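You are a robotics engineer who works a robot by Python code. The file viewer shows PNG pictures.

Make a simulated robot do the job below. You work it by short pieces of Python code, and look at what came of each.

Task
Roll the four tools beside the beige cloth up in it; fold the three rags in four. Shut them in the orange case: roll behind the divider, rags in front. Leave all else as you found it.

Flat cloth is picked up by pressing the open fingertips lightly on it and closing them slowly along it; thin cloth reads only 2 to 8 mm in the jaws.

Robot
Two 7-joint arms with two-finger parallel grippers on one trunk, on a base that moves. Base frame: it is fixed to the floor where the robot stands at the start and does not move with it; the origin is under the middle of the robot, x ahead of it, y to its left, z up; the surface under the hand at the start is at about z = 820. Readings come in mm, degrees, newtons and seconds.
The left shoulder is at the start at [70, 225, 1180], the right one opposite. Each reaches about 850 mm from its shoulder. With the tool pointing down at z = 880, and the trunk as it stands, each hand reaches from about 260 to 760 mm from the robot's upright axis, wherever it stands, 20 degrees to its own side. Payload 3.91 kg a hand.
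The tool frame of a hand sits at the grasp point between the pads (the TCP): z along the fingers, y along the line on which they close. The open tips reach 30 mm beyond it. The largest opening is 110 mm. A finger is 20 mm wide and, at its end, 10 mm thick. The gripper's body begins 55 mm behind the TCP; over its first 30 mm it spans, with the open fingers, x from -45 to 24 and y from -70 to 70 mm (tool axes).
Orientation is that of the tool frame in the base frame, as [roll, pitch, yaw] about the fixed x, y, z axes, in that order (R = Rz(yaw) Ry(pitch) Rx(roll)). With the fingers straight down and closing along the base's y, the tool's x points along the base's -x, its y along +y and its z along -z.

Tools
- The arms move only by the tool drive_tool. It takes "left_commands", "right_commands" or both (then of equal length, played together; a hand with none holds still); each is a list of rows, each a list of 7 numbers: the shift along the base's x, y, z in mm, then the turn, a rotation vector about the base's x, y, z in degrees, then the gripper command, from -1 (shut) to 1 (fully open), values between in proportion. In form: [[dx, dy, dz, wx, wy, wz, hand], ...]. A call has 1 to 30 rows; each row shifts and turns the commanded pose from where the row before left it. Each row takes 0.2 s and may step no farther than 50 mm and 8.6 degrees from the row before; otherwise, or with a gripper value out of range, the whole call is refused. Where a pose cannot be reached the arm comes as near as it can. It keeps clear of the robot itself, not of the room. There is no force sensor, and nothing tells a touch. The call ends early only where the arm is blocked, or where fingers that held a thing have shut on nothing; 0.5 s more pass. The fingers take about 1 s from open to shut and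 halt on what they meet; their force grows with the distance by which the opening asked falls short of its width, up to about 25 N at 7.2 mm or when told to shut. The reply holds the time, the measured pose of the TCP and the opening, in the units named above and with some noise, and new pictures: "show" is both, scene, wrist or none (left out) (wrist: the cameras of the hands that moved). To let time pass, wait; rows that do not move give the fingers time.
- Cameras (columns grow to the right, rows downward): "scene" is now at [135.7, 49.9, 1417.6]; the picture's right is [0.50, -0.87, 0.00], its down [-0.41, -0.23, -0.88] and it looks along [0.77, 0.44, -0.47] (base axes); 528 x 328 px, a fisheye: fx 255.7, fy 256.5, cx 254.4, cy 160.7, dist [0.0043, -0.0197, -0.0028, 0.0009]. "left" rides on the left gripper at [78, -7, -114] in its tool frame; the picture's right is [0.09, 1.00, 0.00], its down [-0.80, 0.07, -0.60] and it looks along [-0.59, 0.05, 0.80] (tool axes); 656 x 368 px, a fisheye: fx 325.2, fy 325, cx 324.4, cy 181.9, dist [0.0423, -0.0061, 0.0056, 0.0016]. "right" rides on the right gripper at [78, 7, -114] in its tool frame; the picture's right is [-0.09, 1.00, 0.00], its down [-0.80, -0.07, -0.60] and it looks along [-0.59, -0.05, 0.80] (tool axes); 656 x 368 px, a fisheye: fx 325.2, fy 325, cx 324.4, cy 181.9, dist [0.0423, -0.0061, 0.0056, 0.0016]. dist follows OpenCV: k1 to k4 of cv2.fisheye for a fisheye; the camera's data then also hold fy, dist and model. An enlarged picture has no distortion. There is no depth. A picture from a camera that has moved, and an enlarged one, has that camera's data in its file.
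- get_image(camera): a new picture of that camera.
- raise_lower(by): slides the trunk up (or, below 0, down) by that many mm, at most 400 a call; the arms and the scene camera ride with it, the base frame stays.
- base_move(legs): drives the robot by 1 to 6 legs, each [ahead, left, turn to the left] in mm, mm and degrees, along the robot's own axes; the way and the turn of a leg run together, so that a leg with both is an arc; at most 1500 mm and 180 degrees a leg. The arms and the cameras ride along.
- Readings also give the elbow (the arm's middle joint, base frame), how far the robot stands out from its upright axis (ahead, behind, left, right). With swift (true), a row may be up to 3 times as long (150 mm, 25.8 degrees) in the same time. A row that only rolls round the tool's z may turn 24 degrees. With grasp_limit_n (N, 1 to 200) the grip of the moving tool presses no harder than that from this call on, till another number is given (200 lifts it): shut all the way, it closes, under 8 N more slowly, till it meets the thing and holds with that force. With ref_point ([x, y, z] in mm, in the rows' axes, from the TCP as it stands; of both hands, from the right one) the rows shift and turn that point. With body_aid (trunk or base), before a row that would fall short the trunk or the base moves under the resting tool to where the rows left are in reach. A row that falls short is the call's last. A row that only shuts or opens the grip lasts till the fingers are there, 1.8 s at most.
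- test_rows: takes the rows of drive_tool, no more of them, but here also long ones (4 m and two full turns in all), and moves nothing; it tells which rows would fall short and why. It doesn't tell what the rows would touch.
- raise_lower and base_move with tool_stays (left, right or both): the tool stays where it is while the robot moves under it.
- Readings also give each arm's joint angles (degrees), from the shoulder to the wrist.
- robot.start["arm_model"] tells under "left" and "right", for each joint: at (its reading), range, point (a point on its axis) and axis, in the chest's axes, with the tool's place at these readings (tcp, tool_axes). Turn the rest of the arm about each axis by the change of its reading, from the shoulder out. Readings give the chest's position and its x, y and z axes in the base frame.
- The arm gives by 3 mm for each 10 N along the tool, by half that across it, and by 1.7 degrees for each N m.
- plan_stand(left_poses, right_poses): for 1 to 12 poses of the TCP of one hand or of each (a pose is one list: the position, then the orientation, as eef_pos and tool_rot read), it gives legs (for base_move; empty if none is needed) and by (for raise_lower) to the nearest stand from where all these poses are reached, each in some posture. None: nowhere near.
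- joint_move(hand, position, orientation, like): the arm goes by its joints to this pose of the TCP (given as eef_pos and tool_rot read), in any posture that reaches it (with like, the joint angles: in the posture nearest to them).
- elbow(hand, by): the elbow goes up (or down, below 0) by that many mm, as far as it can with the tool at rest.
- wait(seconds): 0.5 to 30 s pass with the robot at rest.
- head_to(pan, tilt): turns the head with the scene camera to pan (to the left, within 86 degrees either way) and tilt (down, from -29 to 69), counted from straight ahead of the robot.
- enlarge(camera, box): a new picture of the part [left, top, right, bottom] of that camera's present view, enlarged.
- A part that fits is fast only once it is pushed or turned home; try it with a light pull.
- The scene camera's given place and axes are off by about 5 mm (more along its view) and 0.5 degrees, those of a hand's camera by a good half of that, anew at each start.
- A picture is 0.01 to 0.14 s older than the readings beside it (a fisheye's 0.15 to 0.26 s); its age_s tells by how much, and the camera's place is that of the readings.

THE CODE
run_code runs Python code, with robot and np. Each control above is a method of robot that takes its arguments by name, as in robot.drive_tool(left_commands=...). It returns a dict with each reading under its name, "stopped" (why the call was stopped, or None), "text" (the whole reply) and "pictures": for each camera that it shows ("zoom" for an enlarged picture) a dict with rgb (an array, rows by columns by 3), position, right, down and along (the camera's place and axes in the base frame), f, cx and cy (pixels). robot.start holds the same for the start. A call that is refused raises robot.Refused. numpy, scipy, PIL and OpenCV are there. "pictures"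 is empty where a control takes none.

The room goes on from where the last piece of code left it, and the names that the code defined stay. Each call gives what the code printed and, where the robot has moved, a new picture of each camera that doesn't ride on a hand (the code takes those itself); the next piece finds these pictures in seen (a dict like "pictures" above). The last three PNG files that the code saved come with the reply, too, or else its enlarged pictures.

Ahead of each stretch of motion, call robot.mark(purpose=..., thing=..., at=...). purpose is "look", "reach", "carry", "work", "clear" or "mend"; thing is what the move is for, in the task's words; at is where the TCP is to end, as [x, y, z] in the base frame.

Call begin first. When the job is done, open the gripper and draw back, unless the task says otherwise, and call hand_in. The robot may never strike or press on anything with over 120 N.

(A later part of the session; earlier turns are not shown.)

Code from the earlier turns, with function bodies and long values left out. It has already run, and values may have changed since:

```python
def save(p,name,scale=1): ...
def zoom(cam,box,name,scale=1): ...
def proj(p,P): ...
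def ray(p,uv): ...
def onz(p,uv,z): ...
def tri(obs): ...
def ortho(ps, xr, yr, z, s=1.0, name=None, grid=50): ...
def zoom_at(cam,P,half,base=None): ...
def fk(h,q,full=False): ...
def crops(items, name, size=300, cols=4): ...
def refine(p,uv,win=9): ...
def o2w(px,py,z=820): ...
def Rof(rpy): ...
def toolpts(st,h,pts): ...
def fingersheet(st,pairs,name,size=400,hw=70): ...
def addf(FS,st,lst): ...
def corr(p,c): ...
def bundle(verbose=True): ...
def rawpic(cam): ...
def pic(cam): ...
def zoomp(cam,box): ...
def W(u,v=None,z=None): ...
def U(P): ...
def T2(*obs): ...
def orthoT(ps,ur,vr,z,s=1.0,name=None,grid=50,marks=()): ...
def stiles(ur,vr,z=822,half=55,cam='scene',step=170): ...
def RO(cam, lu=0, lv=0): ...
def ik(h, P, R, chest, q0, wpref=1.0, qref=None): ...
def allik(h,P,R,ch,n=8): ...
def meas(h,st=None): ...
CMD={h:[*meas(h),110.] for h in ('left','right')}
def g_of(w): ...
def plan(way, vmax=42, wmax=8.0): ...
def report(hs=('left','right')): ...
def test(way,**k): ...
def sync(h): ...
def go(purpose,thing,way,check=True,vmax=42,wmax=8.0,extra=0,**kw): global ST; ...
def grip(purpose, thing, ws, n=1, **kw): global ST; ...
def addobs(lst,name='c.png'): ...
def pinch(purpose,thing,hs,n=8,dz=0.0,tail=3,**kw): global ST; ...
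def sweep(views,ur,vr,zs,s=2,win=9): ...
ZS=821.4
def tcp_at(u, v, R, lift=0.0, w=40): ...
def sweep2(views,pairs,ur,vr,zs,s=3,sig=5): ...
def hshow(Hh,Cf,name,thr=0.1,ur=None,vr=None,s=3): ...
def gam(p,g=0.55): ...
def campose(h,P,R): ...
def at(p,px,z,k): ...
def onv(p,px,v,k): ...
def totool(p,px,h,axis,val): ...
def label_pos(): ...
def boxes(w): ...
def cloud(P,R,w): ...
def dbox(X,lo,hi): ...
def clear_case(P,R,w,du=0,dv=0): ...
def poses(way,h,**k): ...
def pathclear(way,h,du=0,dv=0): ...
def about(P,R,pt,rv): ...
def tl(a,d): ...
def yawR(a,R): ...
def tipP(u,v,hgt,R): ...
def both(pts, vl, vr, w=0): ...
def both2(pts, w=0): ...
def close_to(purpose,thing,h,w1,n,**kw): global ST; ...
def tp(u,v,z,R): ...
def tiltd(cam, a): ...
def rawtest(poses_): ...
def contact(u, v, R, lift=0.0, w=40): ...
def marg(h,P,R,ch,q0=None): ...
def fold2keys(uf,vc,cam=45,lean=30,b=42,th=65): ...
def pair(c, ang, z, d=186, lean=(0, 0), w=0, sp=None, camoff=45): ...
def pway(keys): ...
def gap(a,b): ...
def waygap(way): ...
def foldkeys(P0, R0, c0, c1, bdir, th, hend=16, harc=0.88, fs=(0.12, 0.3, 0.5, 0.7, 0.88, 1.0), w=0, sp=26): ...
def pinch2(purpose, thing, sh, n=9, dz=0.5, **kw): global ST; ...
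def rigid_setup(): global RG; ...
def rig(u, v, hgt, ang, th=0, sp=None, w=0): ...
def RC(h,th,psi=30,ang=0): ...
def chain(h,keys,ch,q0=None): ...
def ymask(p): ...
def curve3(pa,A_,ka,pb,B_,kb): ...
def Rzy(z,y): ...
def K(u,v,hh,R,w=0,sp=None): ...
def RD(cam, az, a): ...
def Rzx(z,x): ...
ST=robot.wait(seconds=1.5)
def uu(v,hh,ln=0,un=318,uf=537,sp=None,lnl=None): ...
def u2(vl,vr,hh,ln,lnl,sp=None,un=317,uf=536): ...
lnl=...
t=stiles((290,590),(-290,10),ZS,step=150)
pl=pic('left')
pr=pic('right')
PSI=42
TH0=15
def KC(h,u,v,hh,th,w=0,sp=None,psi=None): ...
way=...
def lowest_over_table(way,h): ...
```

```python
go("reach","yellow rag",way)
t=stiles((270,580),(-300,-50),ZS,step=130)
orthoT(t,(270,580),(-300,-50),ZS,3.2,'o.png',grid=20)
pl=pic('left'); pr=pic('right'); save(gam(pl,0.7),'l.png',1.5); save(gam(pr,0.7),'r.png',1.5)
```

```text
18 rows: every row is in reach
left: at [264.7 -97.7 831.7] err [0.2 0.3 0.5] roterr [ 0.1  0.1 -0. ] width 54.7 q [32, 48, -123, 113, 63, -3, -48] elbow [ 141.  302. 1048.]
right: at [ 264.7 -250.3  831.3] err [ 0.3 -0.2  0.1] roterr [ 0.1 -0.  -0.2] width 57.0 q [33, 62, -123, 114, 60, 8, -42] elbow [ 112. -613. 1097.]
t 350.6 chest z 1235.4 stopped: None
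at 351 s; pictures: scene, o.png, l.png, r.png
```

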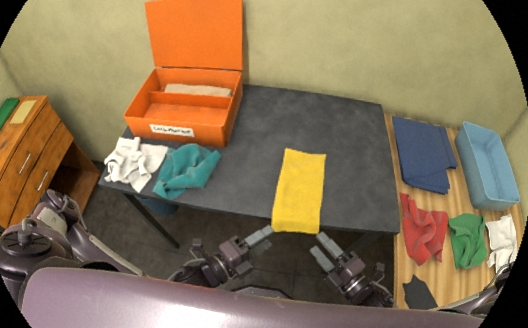

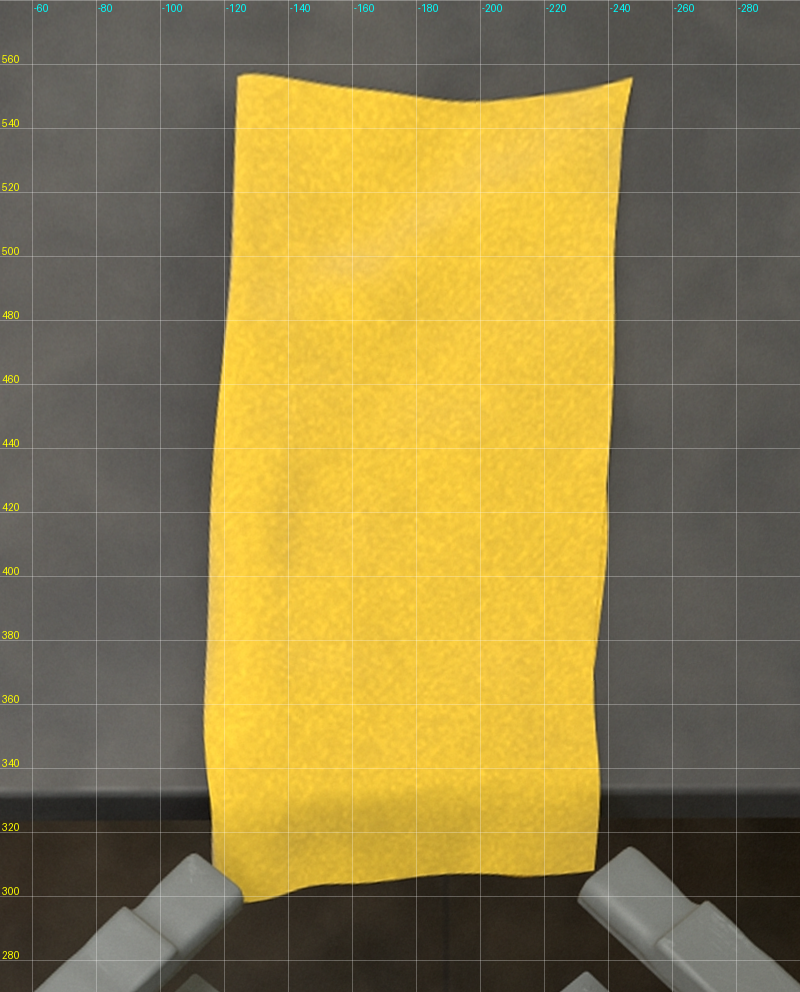

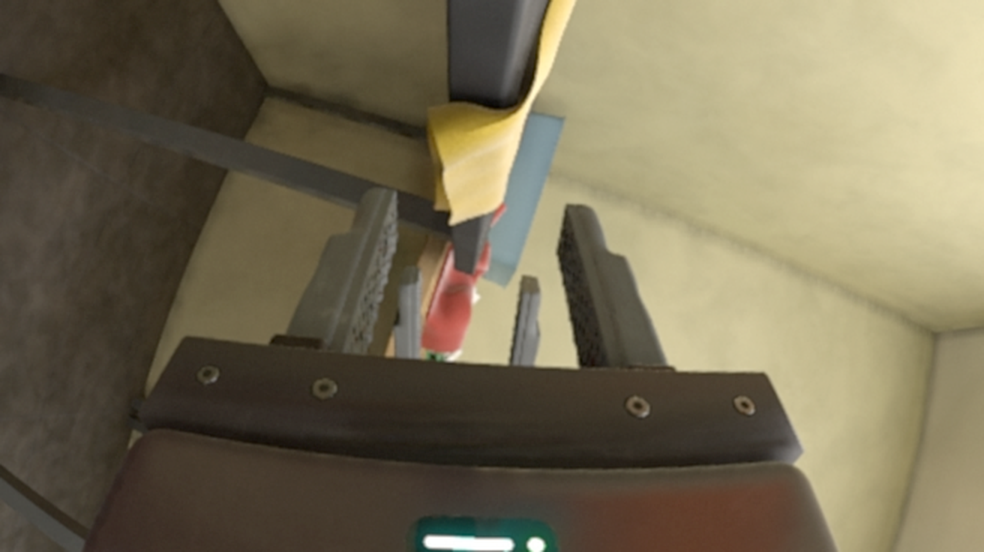

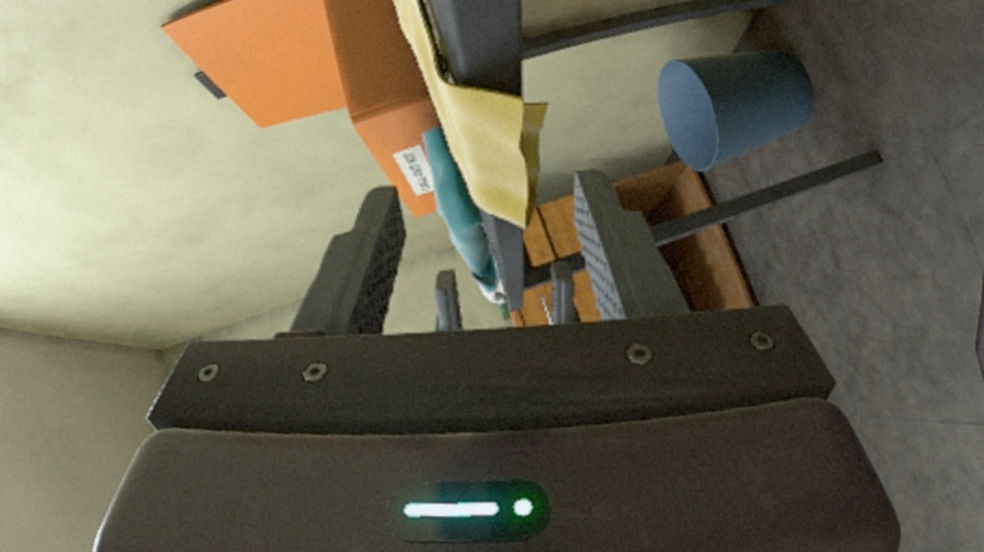

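```python
zl=zoomp('left',[260,40,380,170]); zr=zoomp('right',[270,30,390,165]); zs=zoom_at('scene',W(320,-177,810),34)
save(gam(zl,0.8),'l.png',1.3); save(gam(zr,0.8),'r.png',1.3); save(gam(zs,0.8),'z.png',1.6)
```

```text
at 351 s; pictures: l.png, r.png, z.png
```

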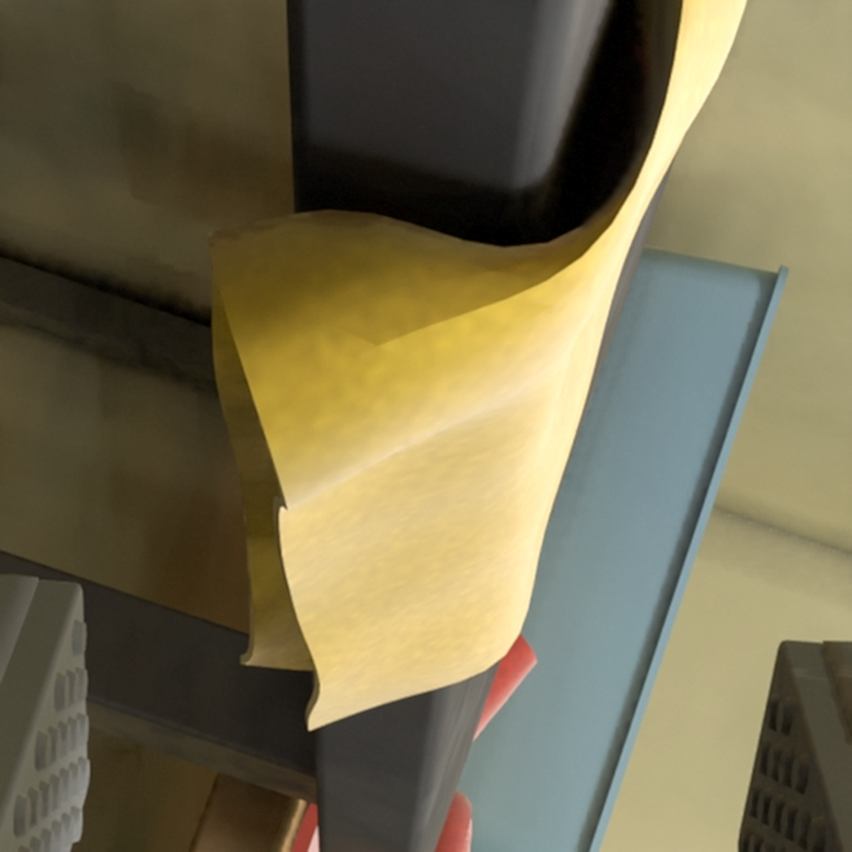

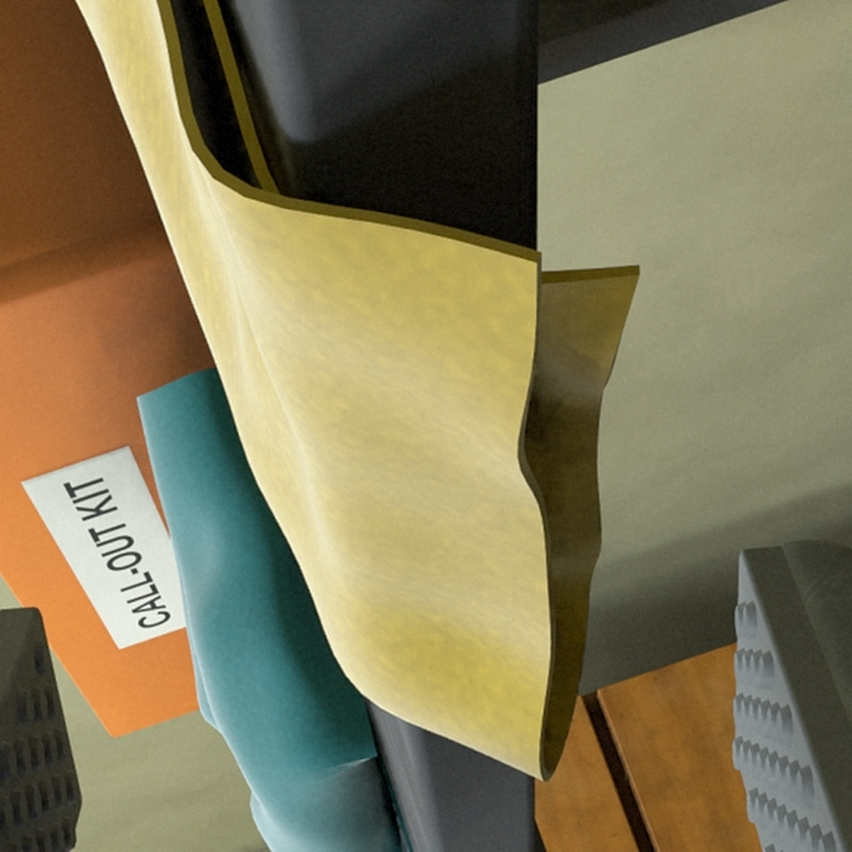

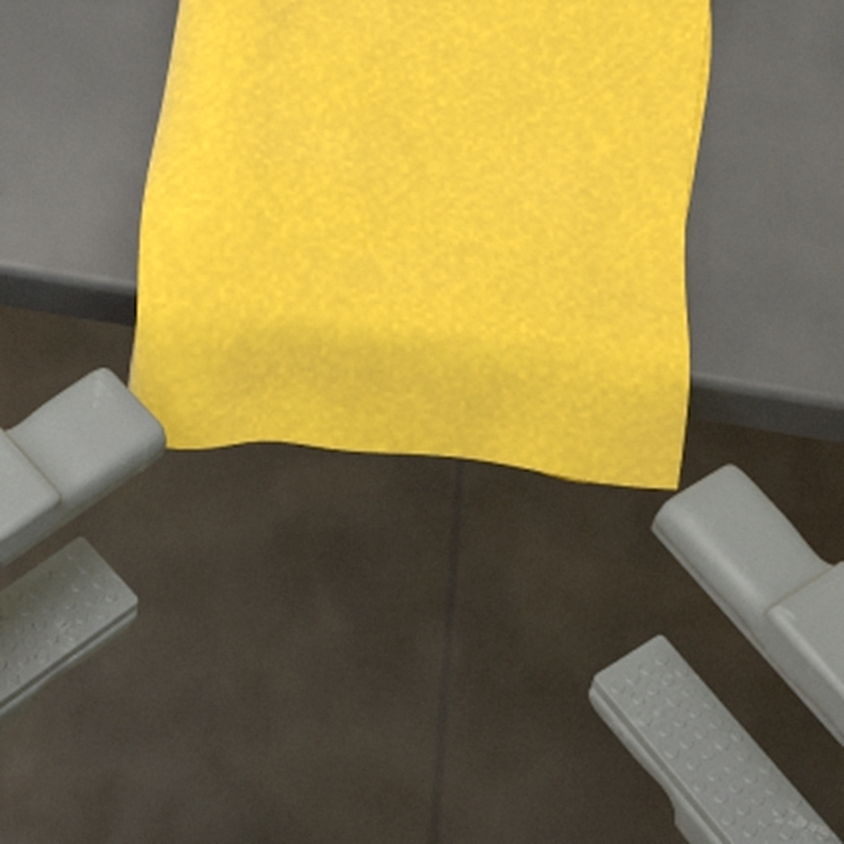

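```python
k=1.3
for nm,a,b in (('crease',(210,237),(545,780)),('top open',(307,730),(541,256)),('low open',(241,661),(639,268))):
    X,e=tri([(zl,np.array(a)/k),(zr,np.array(b)/k)]); print(nm,U(X).round(1),e)
def onu(p,uv,u):
    o,d=ray(p,uv); o=U(o); d=U(d); return o+d*(u-o[0])/d[0]
for q in ((288,10),(295,205),(318,800)): print('L under',onu(zl,np.array(q)/k,333).round(1))
for q in ((537,10),(537,240),(535,840)): print('R under',onu(zr,np.array(q)/k,333).round(1))
for q in ((520,100),(515,160)): print('L top',onu(zl,np.array(q)/k,333).round(1))
o,d=ray(zl,np.array((290,60))/k); print(U(o))
curve3(zl,[(290,60),(294,200)],k,zs,[(0,303),(132,325),(690,420),(843,441)],1.6)
```

```text
crease [311.6 -98.9 799.6] [0.8, 0.8]
top open [ 316.9 -239.   802.1] [1.5, 1.5]
low open [ 319.8 -226.9  791.4] [1.5, 1.5]
L under [ 333.  -100.4  797.6]
L under [ 333.  -128.1  797.8]
L under [ 333.  -336.3  799.7]
R under [ 333.  -247.3  795.3]
R under [ 333.  -213.8  795.1]
R under [333.   18.6 794. ]
L top [ 333.  -101.9  817.2]
L top [ 333.  -110.   817.6]
[236.34274513  39.42205251 833.55654323]
(290, 60) [ 94. 319.] [ 333. -106.  798.] 0.1
(294, 200) [178. 333.] [ 333. -126.  798.] 0.2
at 351 s; pictures: none, as the robot has not moved
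```

```python
def KL(h,uc,vm,zp,w,th=8,sp=None,psi=None):
    # pose from the outer tip corner (u) and the height of the lower pad; vm = v of the middle of the tip
    R=RC(h,th,PSI if psi is None else psi); s=-1 if R[2,1]>0 else 1
    P=np.array([uc,0,zp])-R@np.array([10,s*w/2,30]); P[1]=vm-30*R[1,2]
    return (P,R,w,sp)
vl,vr=-150,-199
way={h:[KL(h,306,vm+s*18,786,56,sp=20),KL(h,334,vm,783.5,56,sp=14),KL(h,329.5,vm,792.5,56,sp=8),KL(h,322,vm,803,56,sp=8)] for h,vm,s in (('left',vl,1),('right',vr,-1))}
waygap(way); print([lowest_over_table(way,h) for h in way])
go("reach","yellow rag",way)
zl=zoomp('left',[240,60,400,220]); zr=zoomp('right',[250,50,410,210]); zs=zoom_at('scene',W(320,-177,810),34)
save(gam(zl,0.8),'l.png',1.3); save(gam(zr,0.8),'r.png',1.3); save(gam(zs,0.8),'z.png',1.6)
```

```text
hand gap 34.1
[5.1, 5.1]
7 rows: every row is in reach
left: at [ 297.8 -129.4  835. ] err [0.6 0.5 0.2] roterr [0.1 0.1 0.1] width 54.7 q [33, 40, -120, 106, 64, -4, -50] elbow [ 157.  274. 1028.]
right: at [ 297.7 -219.4  834.9] err [ 0.5 -0.3  0.1] roterr [ 0.   0.2 -0.1] width 57.0 q [32, 55, -119, 109, 62, 7, -45] elbow [ 127. -592. 1071.]
t 352.5 chest z 1234.8 stopped: None
at 353 s; pictures: scene, l.png, r.png, z.png
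```

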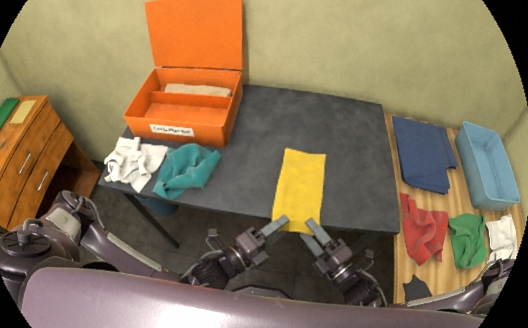

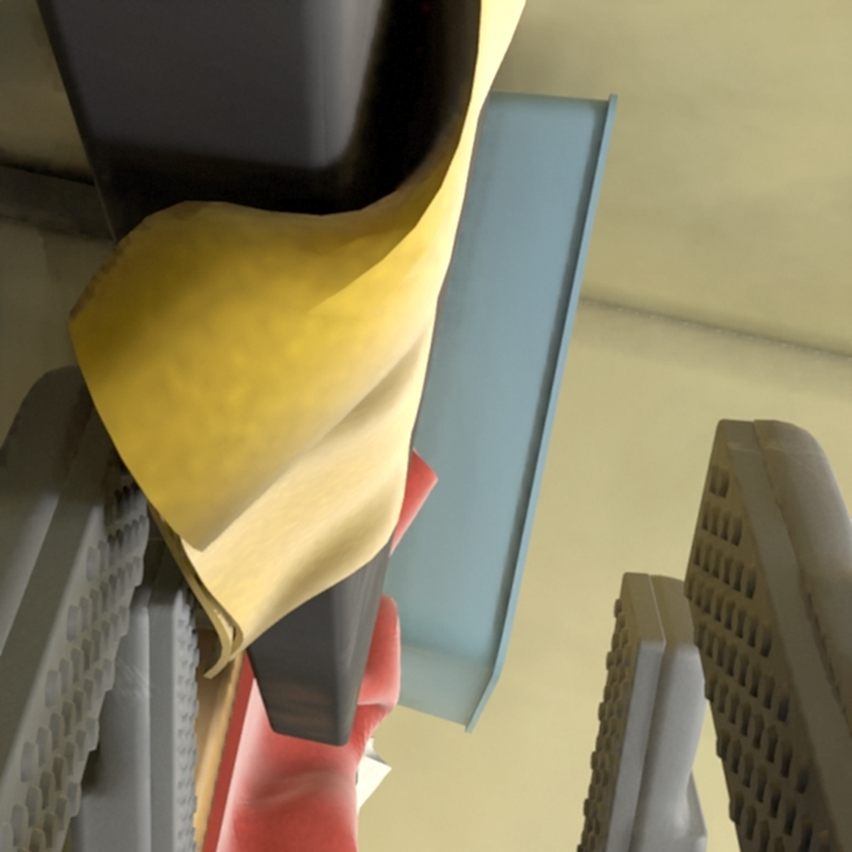

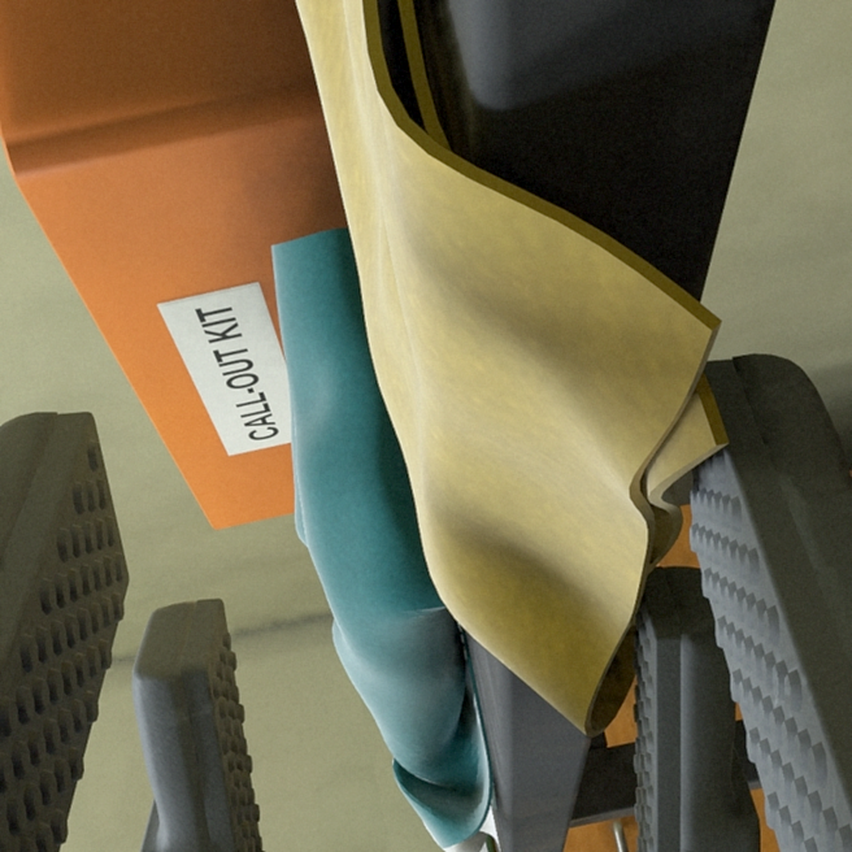

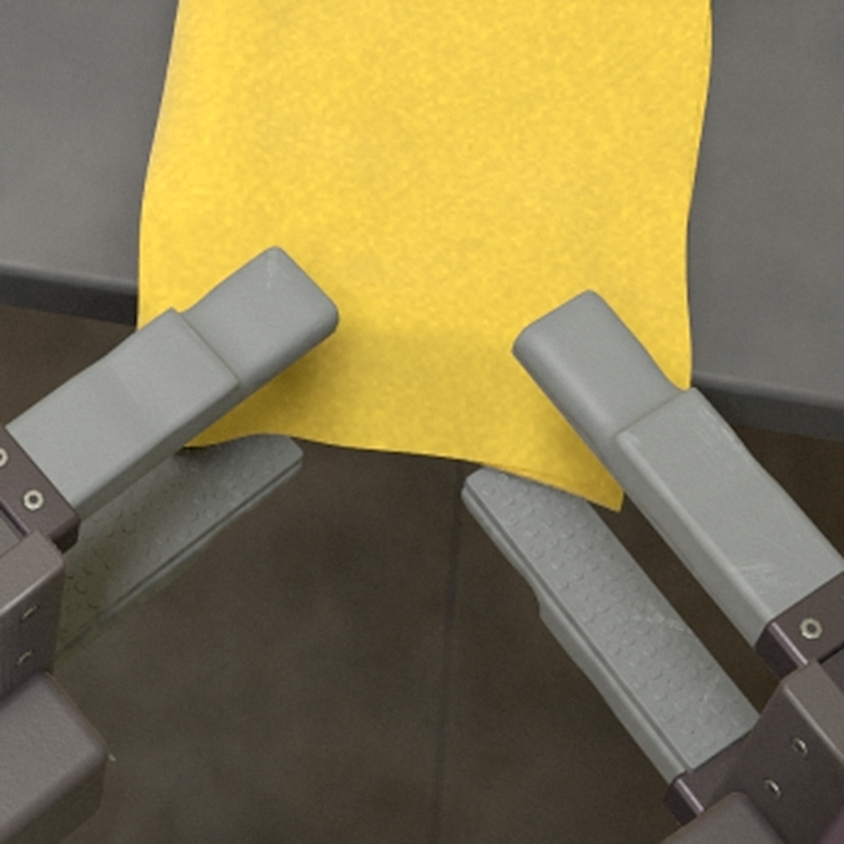

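```python
way={h:[KL(h,321,vm,812,50,sp=4),KL(h,323,vm,818.5,38,sp=2),KL(h,330,vm,819.5,24,sp=4),KL(h,330,vm,819.5,4,sp=5)] for h,vm in (('left',vl),('right',vr))}
print([lowest_over_table(way,h) for h in way])
go("reach","yellow rag",way)
grip("reach","yellow rag",{'left':0,'right':0},n=1)
zl=zoomp('left',[240,60,400,220]); zr=zoomp('right',[250,50,410,210]); zs=zoom_at('scene',W(320,-177,810),34)
save(gam(zl,0.8),'l.png',1.3); save(gam(zr,0.8),'r.png',1.3); save(gam(zs,0.8),'z.png',1.6)
```

```text
[2.9, 2.9]
7 rows: every row is in reach
left: at [ 301.9 -129.7  825.5] err [ 0.3  0.2 -0. ] roterr [-0.1 -0.1  0. ] width 4.2 q [32, 40, -119, 103, 64, -2, -48] elbow [ 156.  270. 1025.]
right: at [ 302.2 -219.4  825.9] err [ 0.7 -0.3  0.4] roterr [ 0.1 -0.1 -0. ] width 3.8 q [33, 53, -119, 106, 62, 7, -43] elbow [ 133. -586. 1066.]
t 354.4 chest z 1235.5 stopped: None
left: at [ 301.6 -129.4  826.7] err [0.  0.5 1.2] roterr [-0.1 -0.2 -0.1] width 2.7 q [32, 40, -119, 104, 64, -2, -48] elbow [ 156.  270. 1025.]
right: at [ 301.7 -219.3  825.7] err [ 0.1 -0.2  0.2] roterr [ 0.2 -0.  -0. ] width 2.7 q [33, 53, -119, 106, 62, 7, -43] elbow [ 133. -586. 1066.]
t 355.4 chest z 1235.5 stopped: None
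at 355 s; pictures: scene, l.png, r.png, z.png
```

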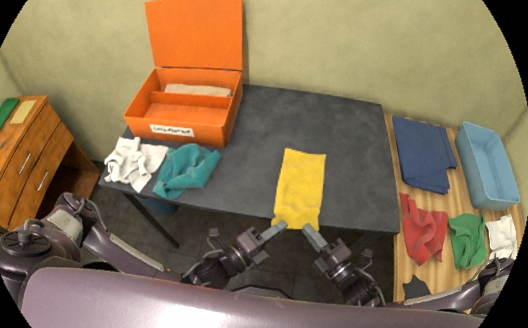

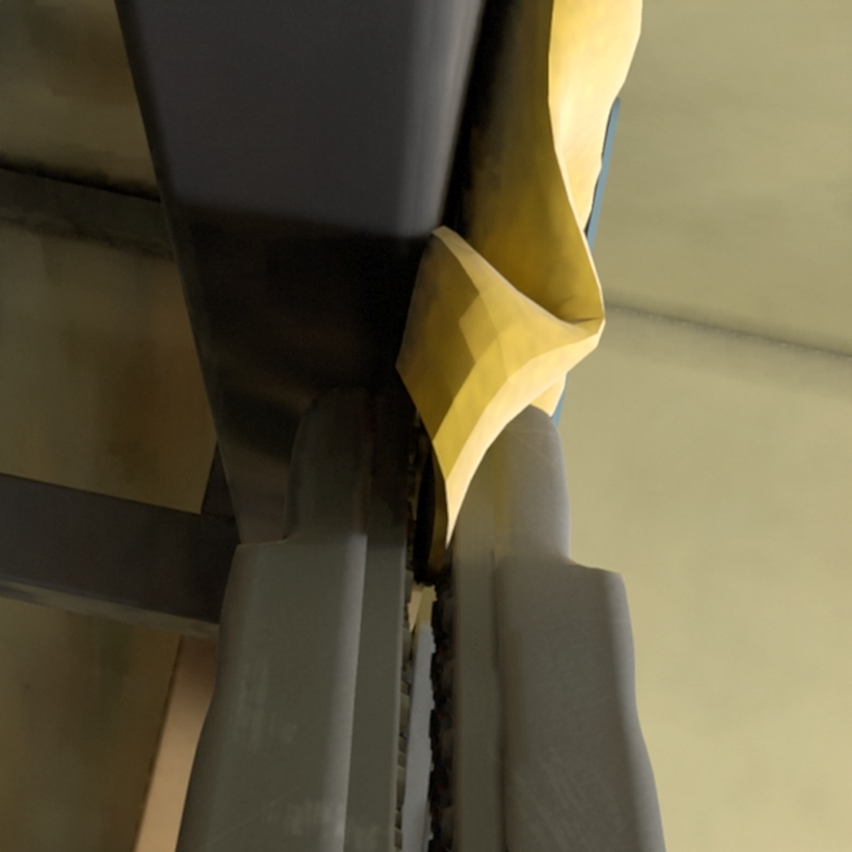

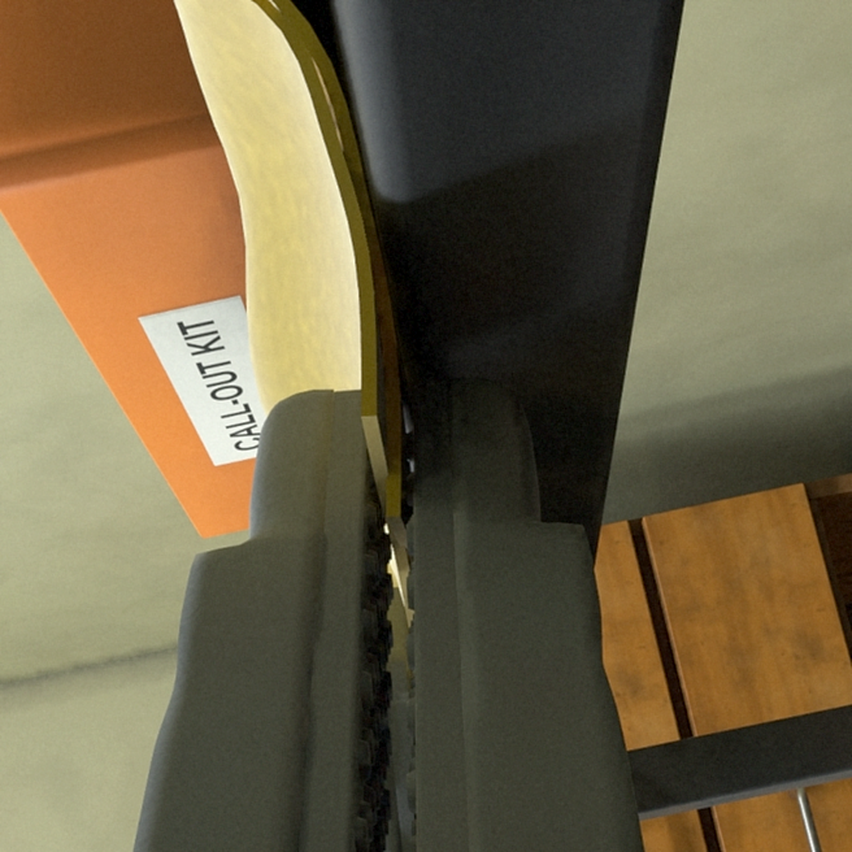

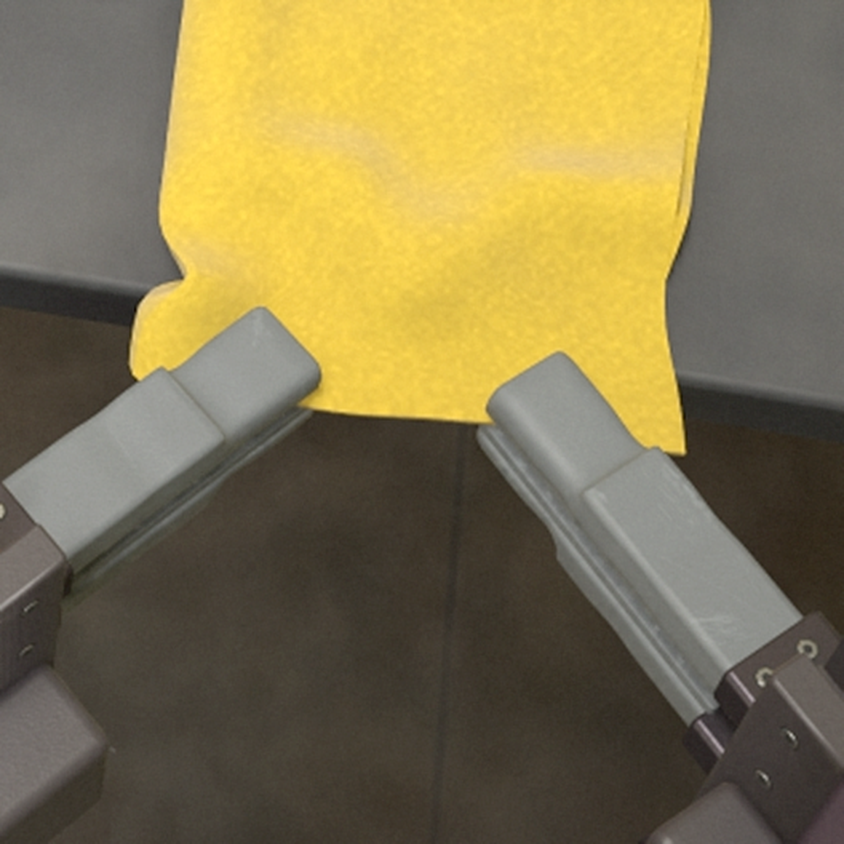

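```python
def kk(u,hh,th,sp=None,w=0,dv=0,psi=None): return [KC('left',u,vl+dv,hh,th,w,sp,psi),KC('right',u,vr+dv,hh,th,w,sp,psi)]
pull=[kk(300,22,16,20),kk(262,58,28,26),kk(240,90,42,22)]
over=[kk(285,116,68,26),kk(355,104,98,28),kk(410,56,120,24),kk(424,22,130,18)]
way=pway(pull+over); test(way); waygap(way); print([lowest_over_table(way,h) for h in way])
ch=(-29.5,-133,1235,0)
for h in way: print(chain(h,[k[:2] for k in way[h]],ch))
```

```text
19 rows: left hand would fall short: row 6, 7, 8, 9 (row 6: the arm would meet the robot's body; short by 6.0 mm and 3.0 degrees; another posture of the arm reaches the last pose; with body_aid the robot looks for a place from which the rows are in reach)
right hand would fall short: row 6, 7, 8, 9 (row 6: joint 4 at its end (1 is at the shoulder); short by 13.0 mm and 5.0 degrees; another posture of the arm reaches the last pose; with body_aid the robot looks for a place from which the rows are in reach)
hand gap 34.1
[11.5, 11.5]
27@4 12@4 0@4 2@4 30@4 32@5 32@5
24@4 9@4 NO140@3 0@4 27@4 30@5 30@5
at 355 s; pictures: scene
```

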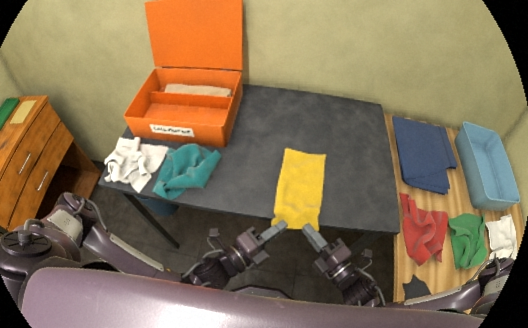

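```python
go("work","yellow rag",pway([kk(312,18,14,18),kk(296,50,26,22)]))
def ride(purpose,thing,a,l,h='left',turn=0):
    global ST
    robot.mark(purpose=purpose,thing=thing,at=[round(float(x),1) for x in W(CMD[h][0]+[a,l,0])])
    before={k:meas(k) for k in ('left','right')}
    ST=robot.base_move(legs=[[a,l,turn]])
    for k in before:
        p,R=meas(k); CMD[k][0]=CMD[k][0]+(p-before[k][0]); CMD[k][1]=(R@before[k][1].T)@CMD[k][1]
    print(ST['stopped'],'chest',U(ST['chest position']).round(1),'moved',(meas(h)[0]-before[h][0]).round(1))
ride("work","yellow rag",-60,0)
t=stiles((230,500),(-300,-50),ZS,step=130)
orthoT(t,(230,500),(-300,-50),ZS,3.2,'o.png',grid=20)
pl=pic('left'); pr=pic('right'); save(gam(pl,0.7),'l.png',1.3); save(gam(pr,0.7),'r.png',1.3)
```

```text
4 rows: every row is in reach
left: at [ 276.9 -129.2  882. ] err [0.9 0.7 0.8] roterr [ 0.  -0.1 -0. ] width 2.7 q [39, 50, -120, 126, 52, -19, -44] elbow [ 158.  311. 1069.]
right: at [ 276.  -219.1  881.1] err [ 0.  -0.  -0.1] roterr [ 0.  -0.1 -0. ] width 2.7 q [40, 68, -121, 130, 46, -6, -39] elbow [ 111. -630. 1132.]
t 357.0 chest z 1235.6 stopped: None
None chest [ -92.  -133.  1235.6] moved [-61.1  -0.2   0. ]
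at 359 s; pictures: scene, o.png, l.png, r.png
```

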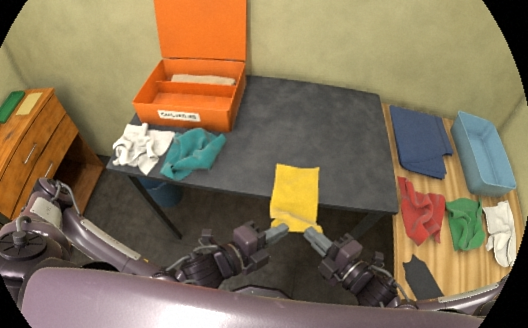

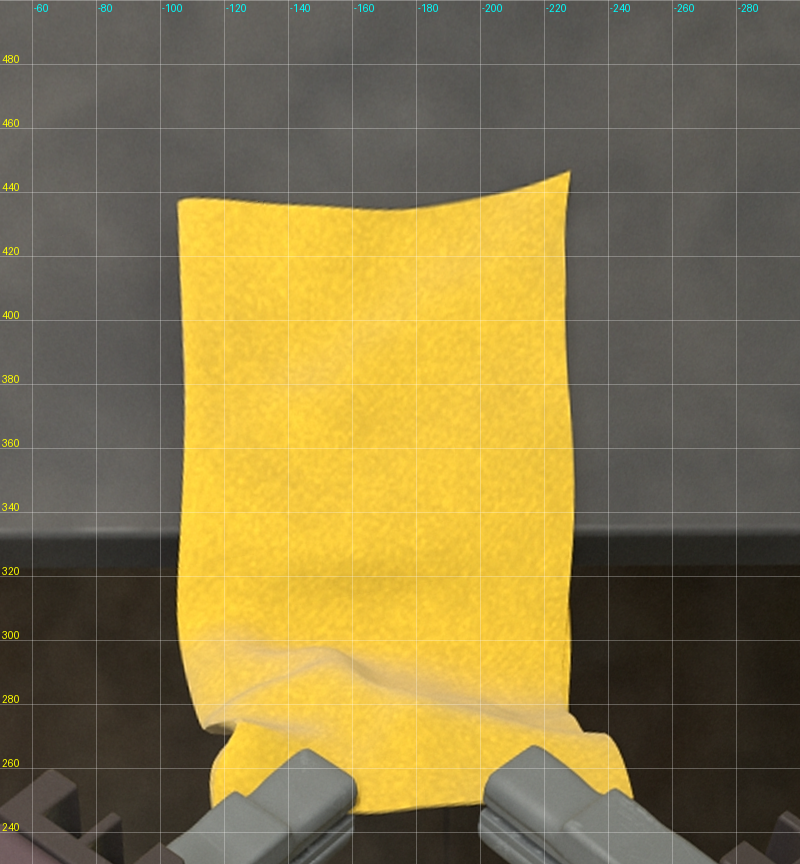

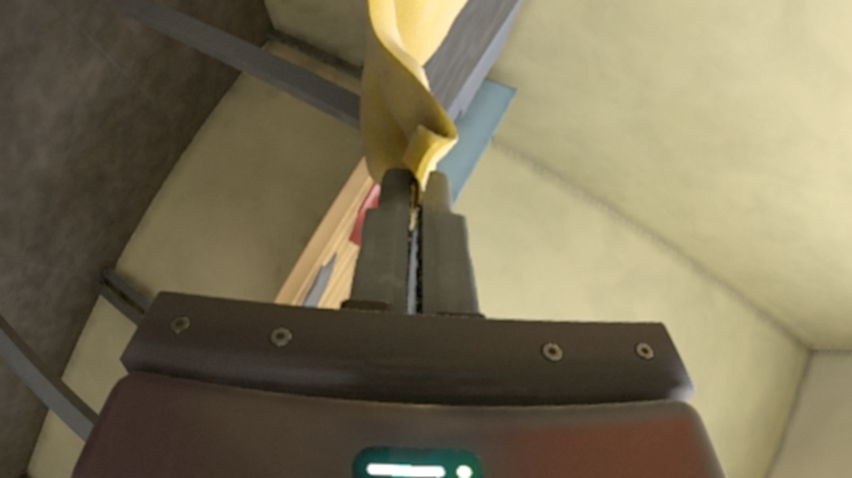

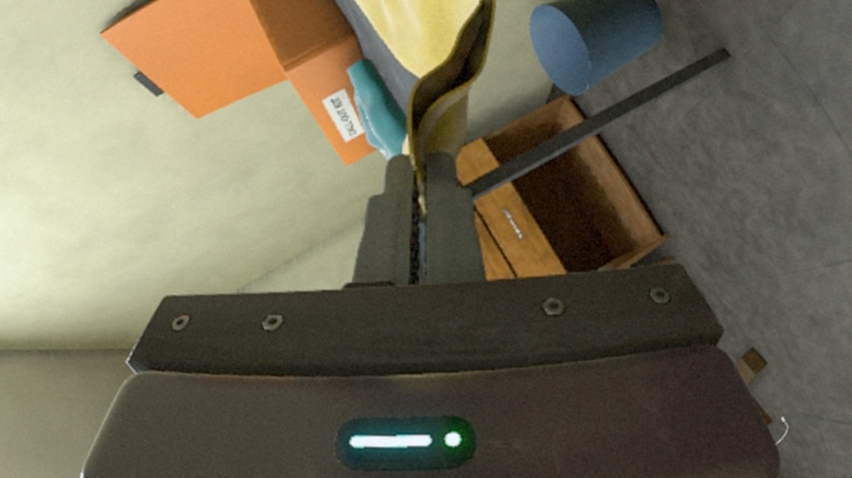

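```python
way=pway([kk(250,84,44,24,dv=2),kk(295,113,70,26,dv=5),kk(356,106,98,28,dv=8),kk(408,64,120,24,dv=10),kk(431,19,133,18,dv=11)]); waygap(way); print([lowest_over_table(way,h) for h in way])
go("work","yellow rag",way)
t=stiles((270,500),(-290,-50),ZS,step=120)
orthoT(t,(270,500),(-290,-50),ZS+3,3.6,'o.png',grid=20)
pl=pic('left'); pr=pic('right'); save(gam(pl,0.7),'l.png',1.4); save(gam(pr,0.7),'r.png',1.4)
```

```text
hand gap 34.0
[8.3, 8.3]
16 rows: every row is in reach
left: at [ 447.3 -119.2  857.4] err [ 1.1 -0.3  0.7] roterr [ 0.2 -0.3  0.1] width 2.7 q [77, -1, -128, 25, -51, 83, 63] elbow [ 265.   74. 1155.]
right: at [ 447.  -208.2  856.1] err [ 0.8 -0.1 -0.6] roterr [-0.2 -0.2 -0.2] width 2.7 q [78, 5, -132, 28, -53, 86, 56] elbow [ 267. -371. 1161.]
t 363.0 chest z 1234.9 stopped: None
at 363 s; pictures: scene, o.png, l.png, r.png
```

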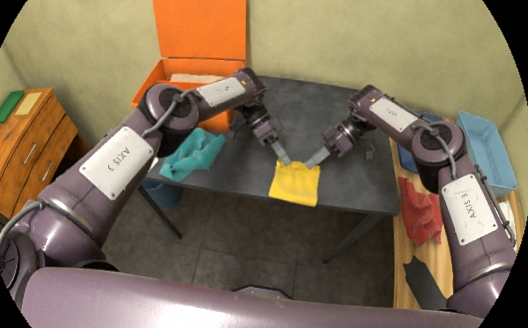

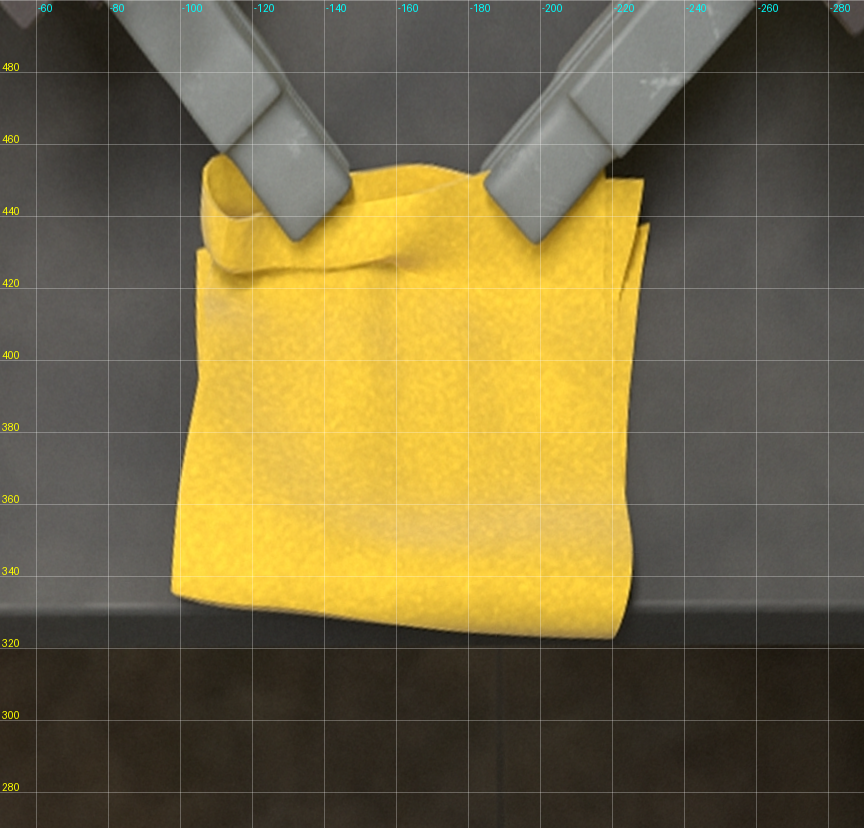

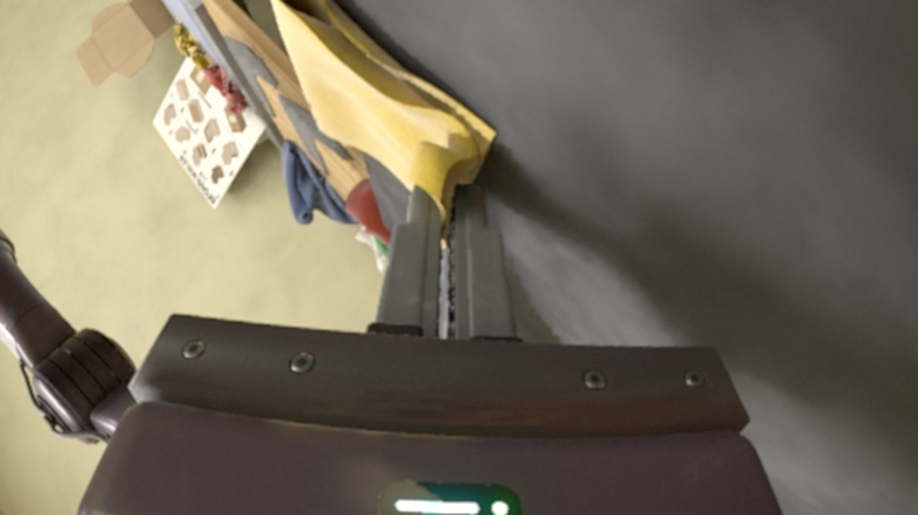

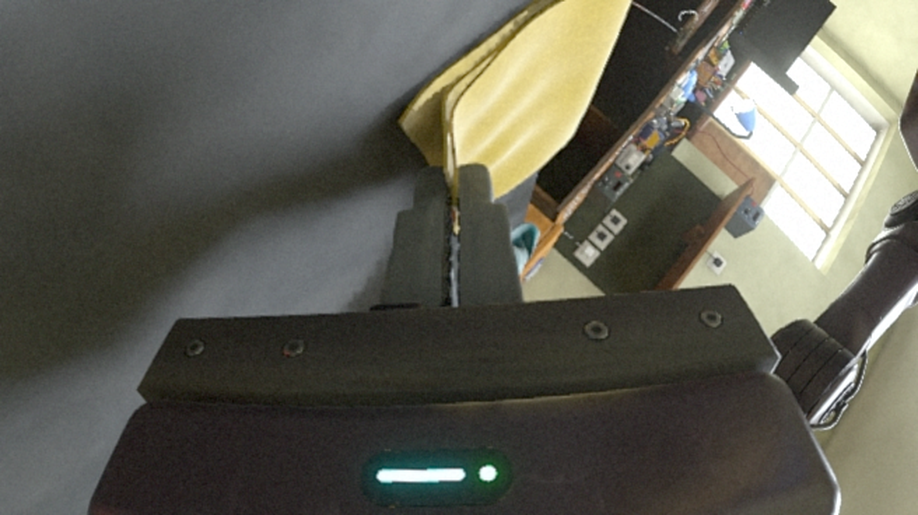

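```python
go("work","yellow rag",pway([kk(418,19,133,10,dv=11)]))
grip("clear","yellow rag",{'left':12,'right':12},n=1)
way={'left':[(CMD['left'][0]-CMD['left'][1][:,2]*28+[3,0,0],None,16,20),KC('left',400,-110,95,95,30),KC('left',300,-140,70,50,46,psi=34),KC('left',290,-150,6,15,52,25,psi=30)],
     'right':[(CMD['right'][0]-CMD['right'][1][:,2]*28+[3,0,0],None,16,20),KC('right',430,-245,95,110,30),KC('right',425,-290,115,95,40,psi=25),KC('right',420,-310,120,90,40,psi=15)]}
waygap(way); print([lowest_over_table(way,h) for h in way]); pathclear(way,'left',-2,-2)
go("reach","yellow rag",way)
t=stiles((270,500),(-290,-50),ZS,step=120)
orthoT(t,(270,500),(-290,-50),ZS+3,3.6,'o.png',grid=20)
zl=zoomp('left',[230,20,420,210]); save(gam(zl,0.8),'l.png',1.3); save(gam(pic('right'),0.7),'r.png',1.4)
```

```text
2 rows: every row is in reach
left: at [ 434.1 -119.2  857.6] err [ 0.9 -0.3  0.9] roterr [ 0.2 -0.3  0.1] width 2.7 q [78, 2, -123, 31, -57, 77, 58] elbow [ 267.   89. 1160.]
right: at [ 433.9 -208.5  856.6] err [ 0.7 -0.5 -0.1] roterr [-0.2 -0.2 -0.1] width 2.7 q [79, 8, -127, 34, -59, 80, 52] elbow [ 267. -386. 1167.]
t 363.8 chest z 1234.9 stopped: None
left: at [ 434.2 -118.5  857.5] err [0.9 0.4 0.8] roterr [ 0.2 -0.1 -0.1] width 12.2 q [78, 2, -123, 31, -56, 78, 58] elbow [ 267.   88. 1160.]
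right: at [ 433.4 -208.2  856.2] err [ 0.2 -0.1 -0.5] roterr [-0.2 -0.2 -0.1] width 12.5 q [79, 8, -127, 34, -59, 80, 52] elbow [ 267. -385. 1167.]
t 365.9 chest z 1234.9 stopped: None
hand gap 59.3
[13.3, 13.3]
{'front': 11.9, 'rear': 185.9, 'right': 0.3, 'left': 310.8, 'div': 124.7, 'floor': 58.0, 'lid': 190.9, 'wall': 233.5, 'table': -31.1}
17 rows: every row is in reach
left: at [ 265.8 -134.8  834.4] err [0.9 0.2 0.3] roterr [-0.  -0.3 -0.2] width 52.4 q [30, 36, -114, 107, 67, -19, -52] elbow [  97.  253. 1013.]
right: at [ 420.2 -318.1  970.7] err [ 0.2 -0.3  0.3] roterr [ 0.1 -0.1  0.1] width 39.5 q [98, 47, -103, 95, -71, 15, 49] elbow [ 192. -565. 1264.]
t 370.6 chest z 1235.8 stopped: None
at 371 s; pictures: scene, o.png, l.png, r.png
```

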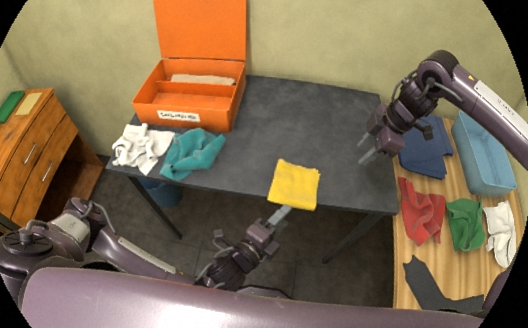

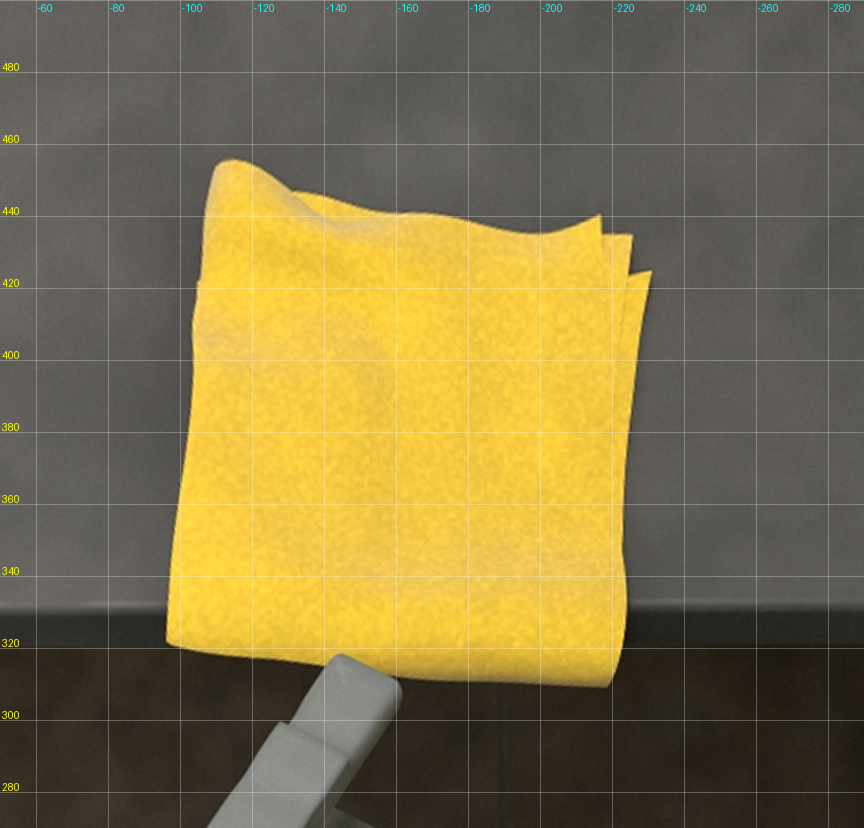

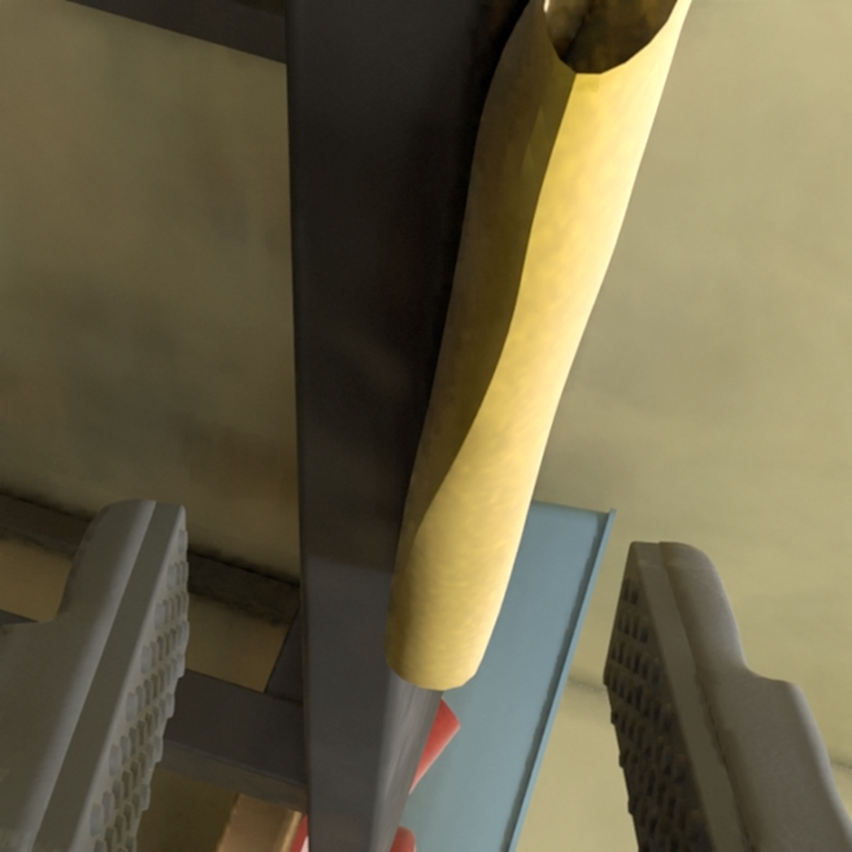

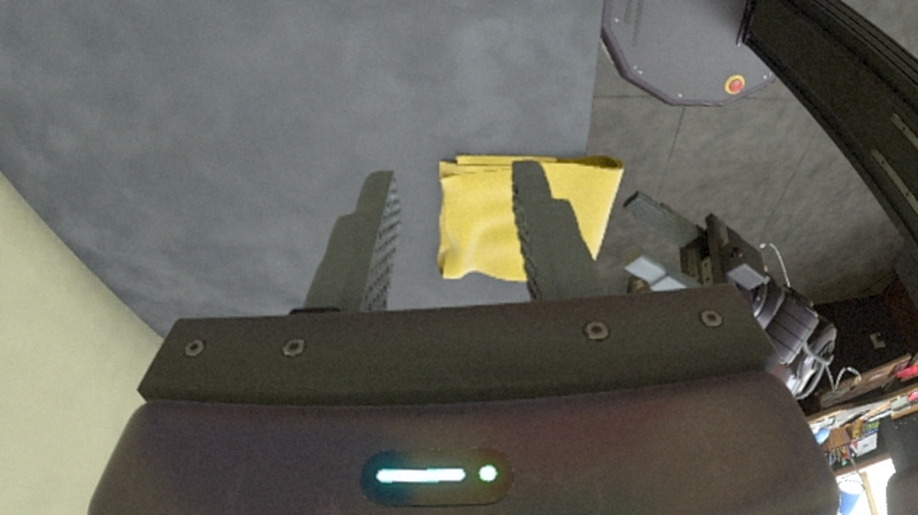

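```python
try: print(label_pos())
except Exception as e: print(e)
for psi in (10,18,25):
    way={'left':[KL('left',330,-163,807,46,th=12,sp=20,psi=psi),KL('left',330,-163,819.3,8,th=12,psi=psi)]}
    print(psi); test(way)
t=stiles((480,800),(0,420),860,step=210)
orthoT(t,(480,800),(0,420),918,2,'o.png',grid=20)
```

```text
[array([-1.5, -4. ,  0. ]), array([-1.1, -4.2,  0. ])]
10
5 rows: every row is in reach
18
4 rows: every row is in reach
25
4 rows: every row is in reach
at 371 s; pictures: scene, o.png
```

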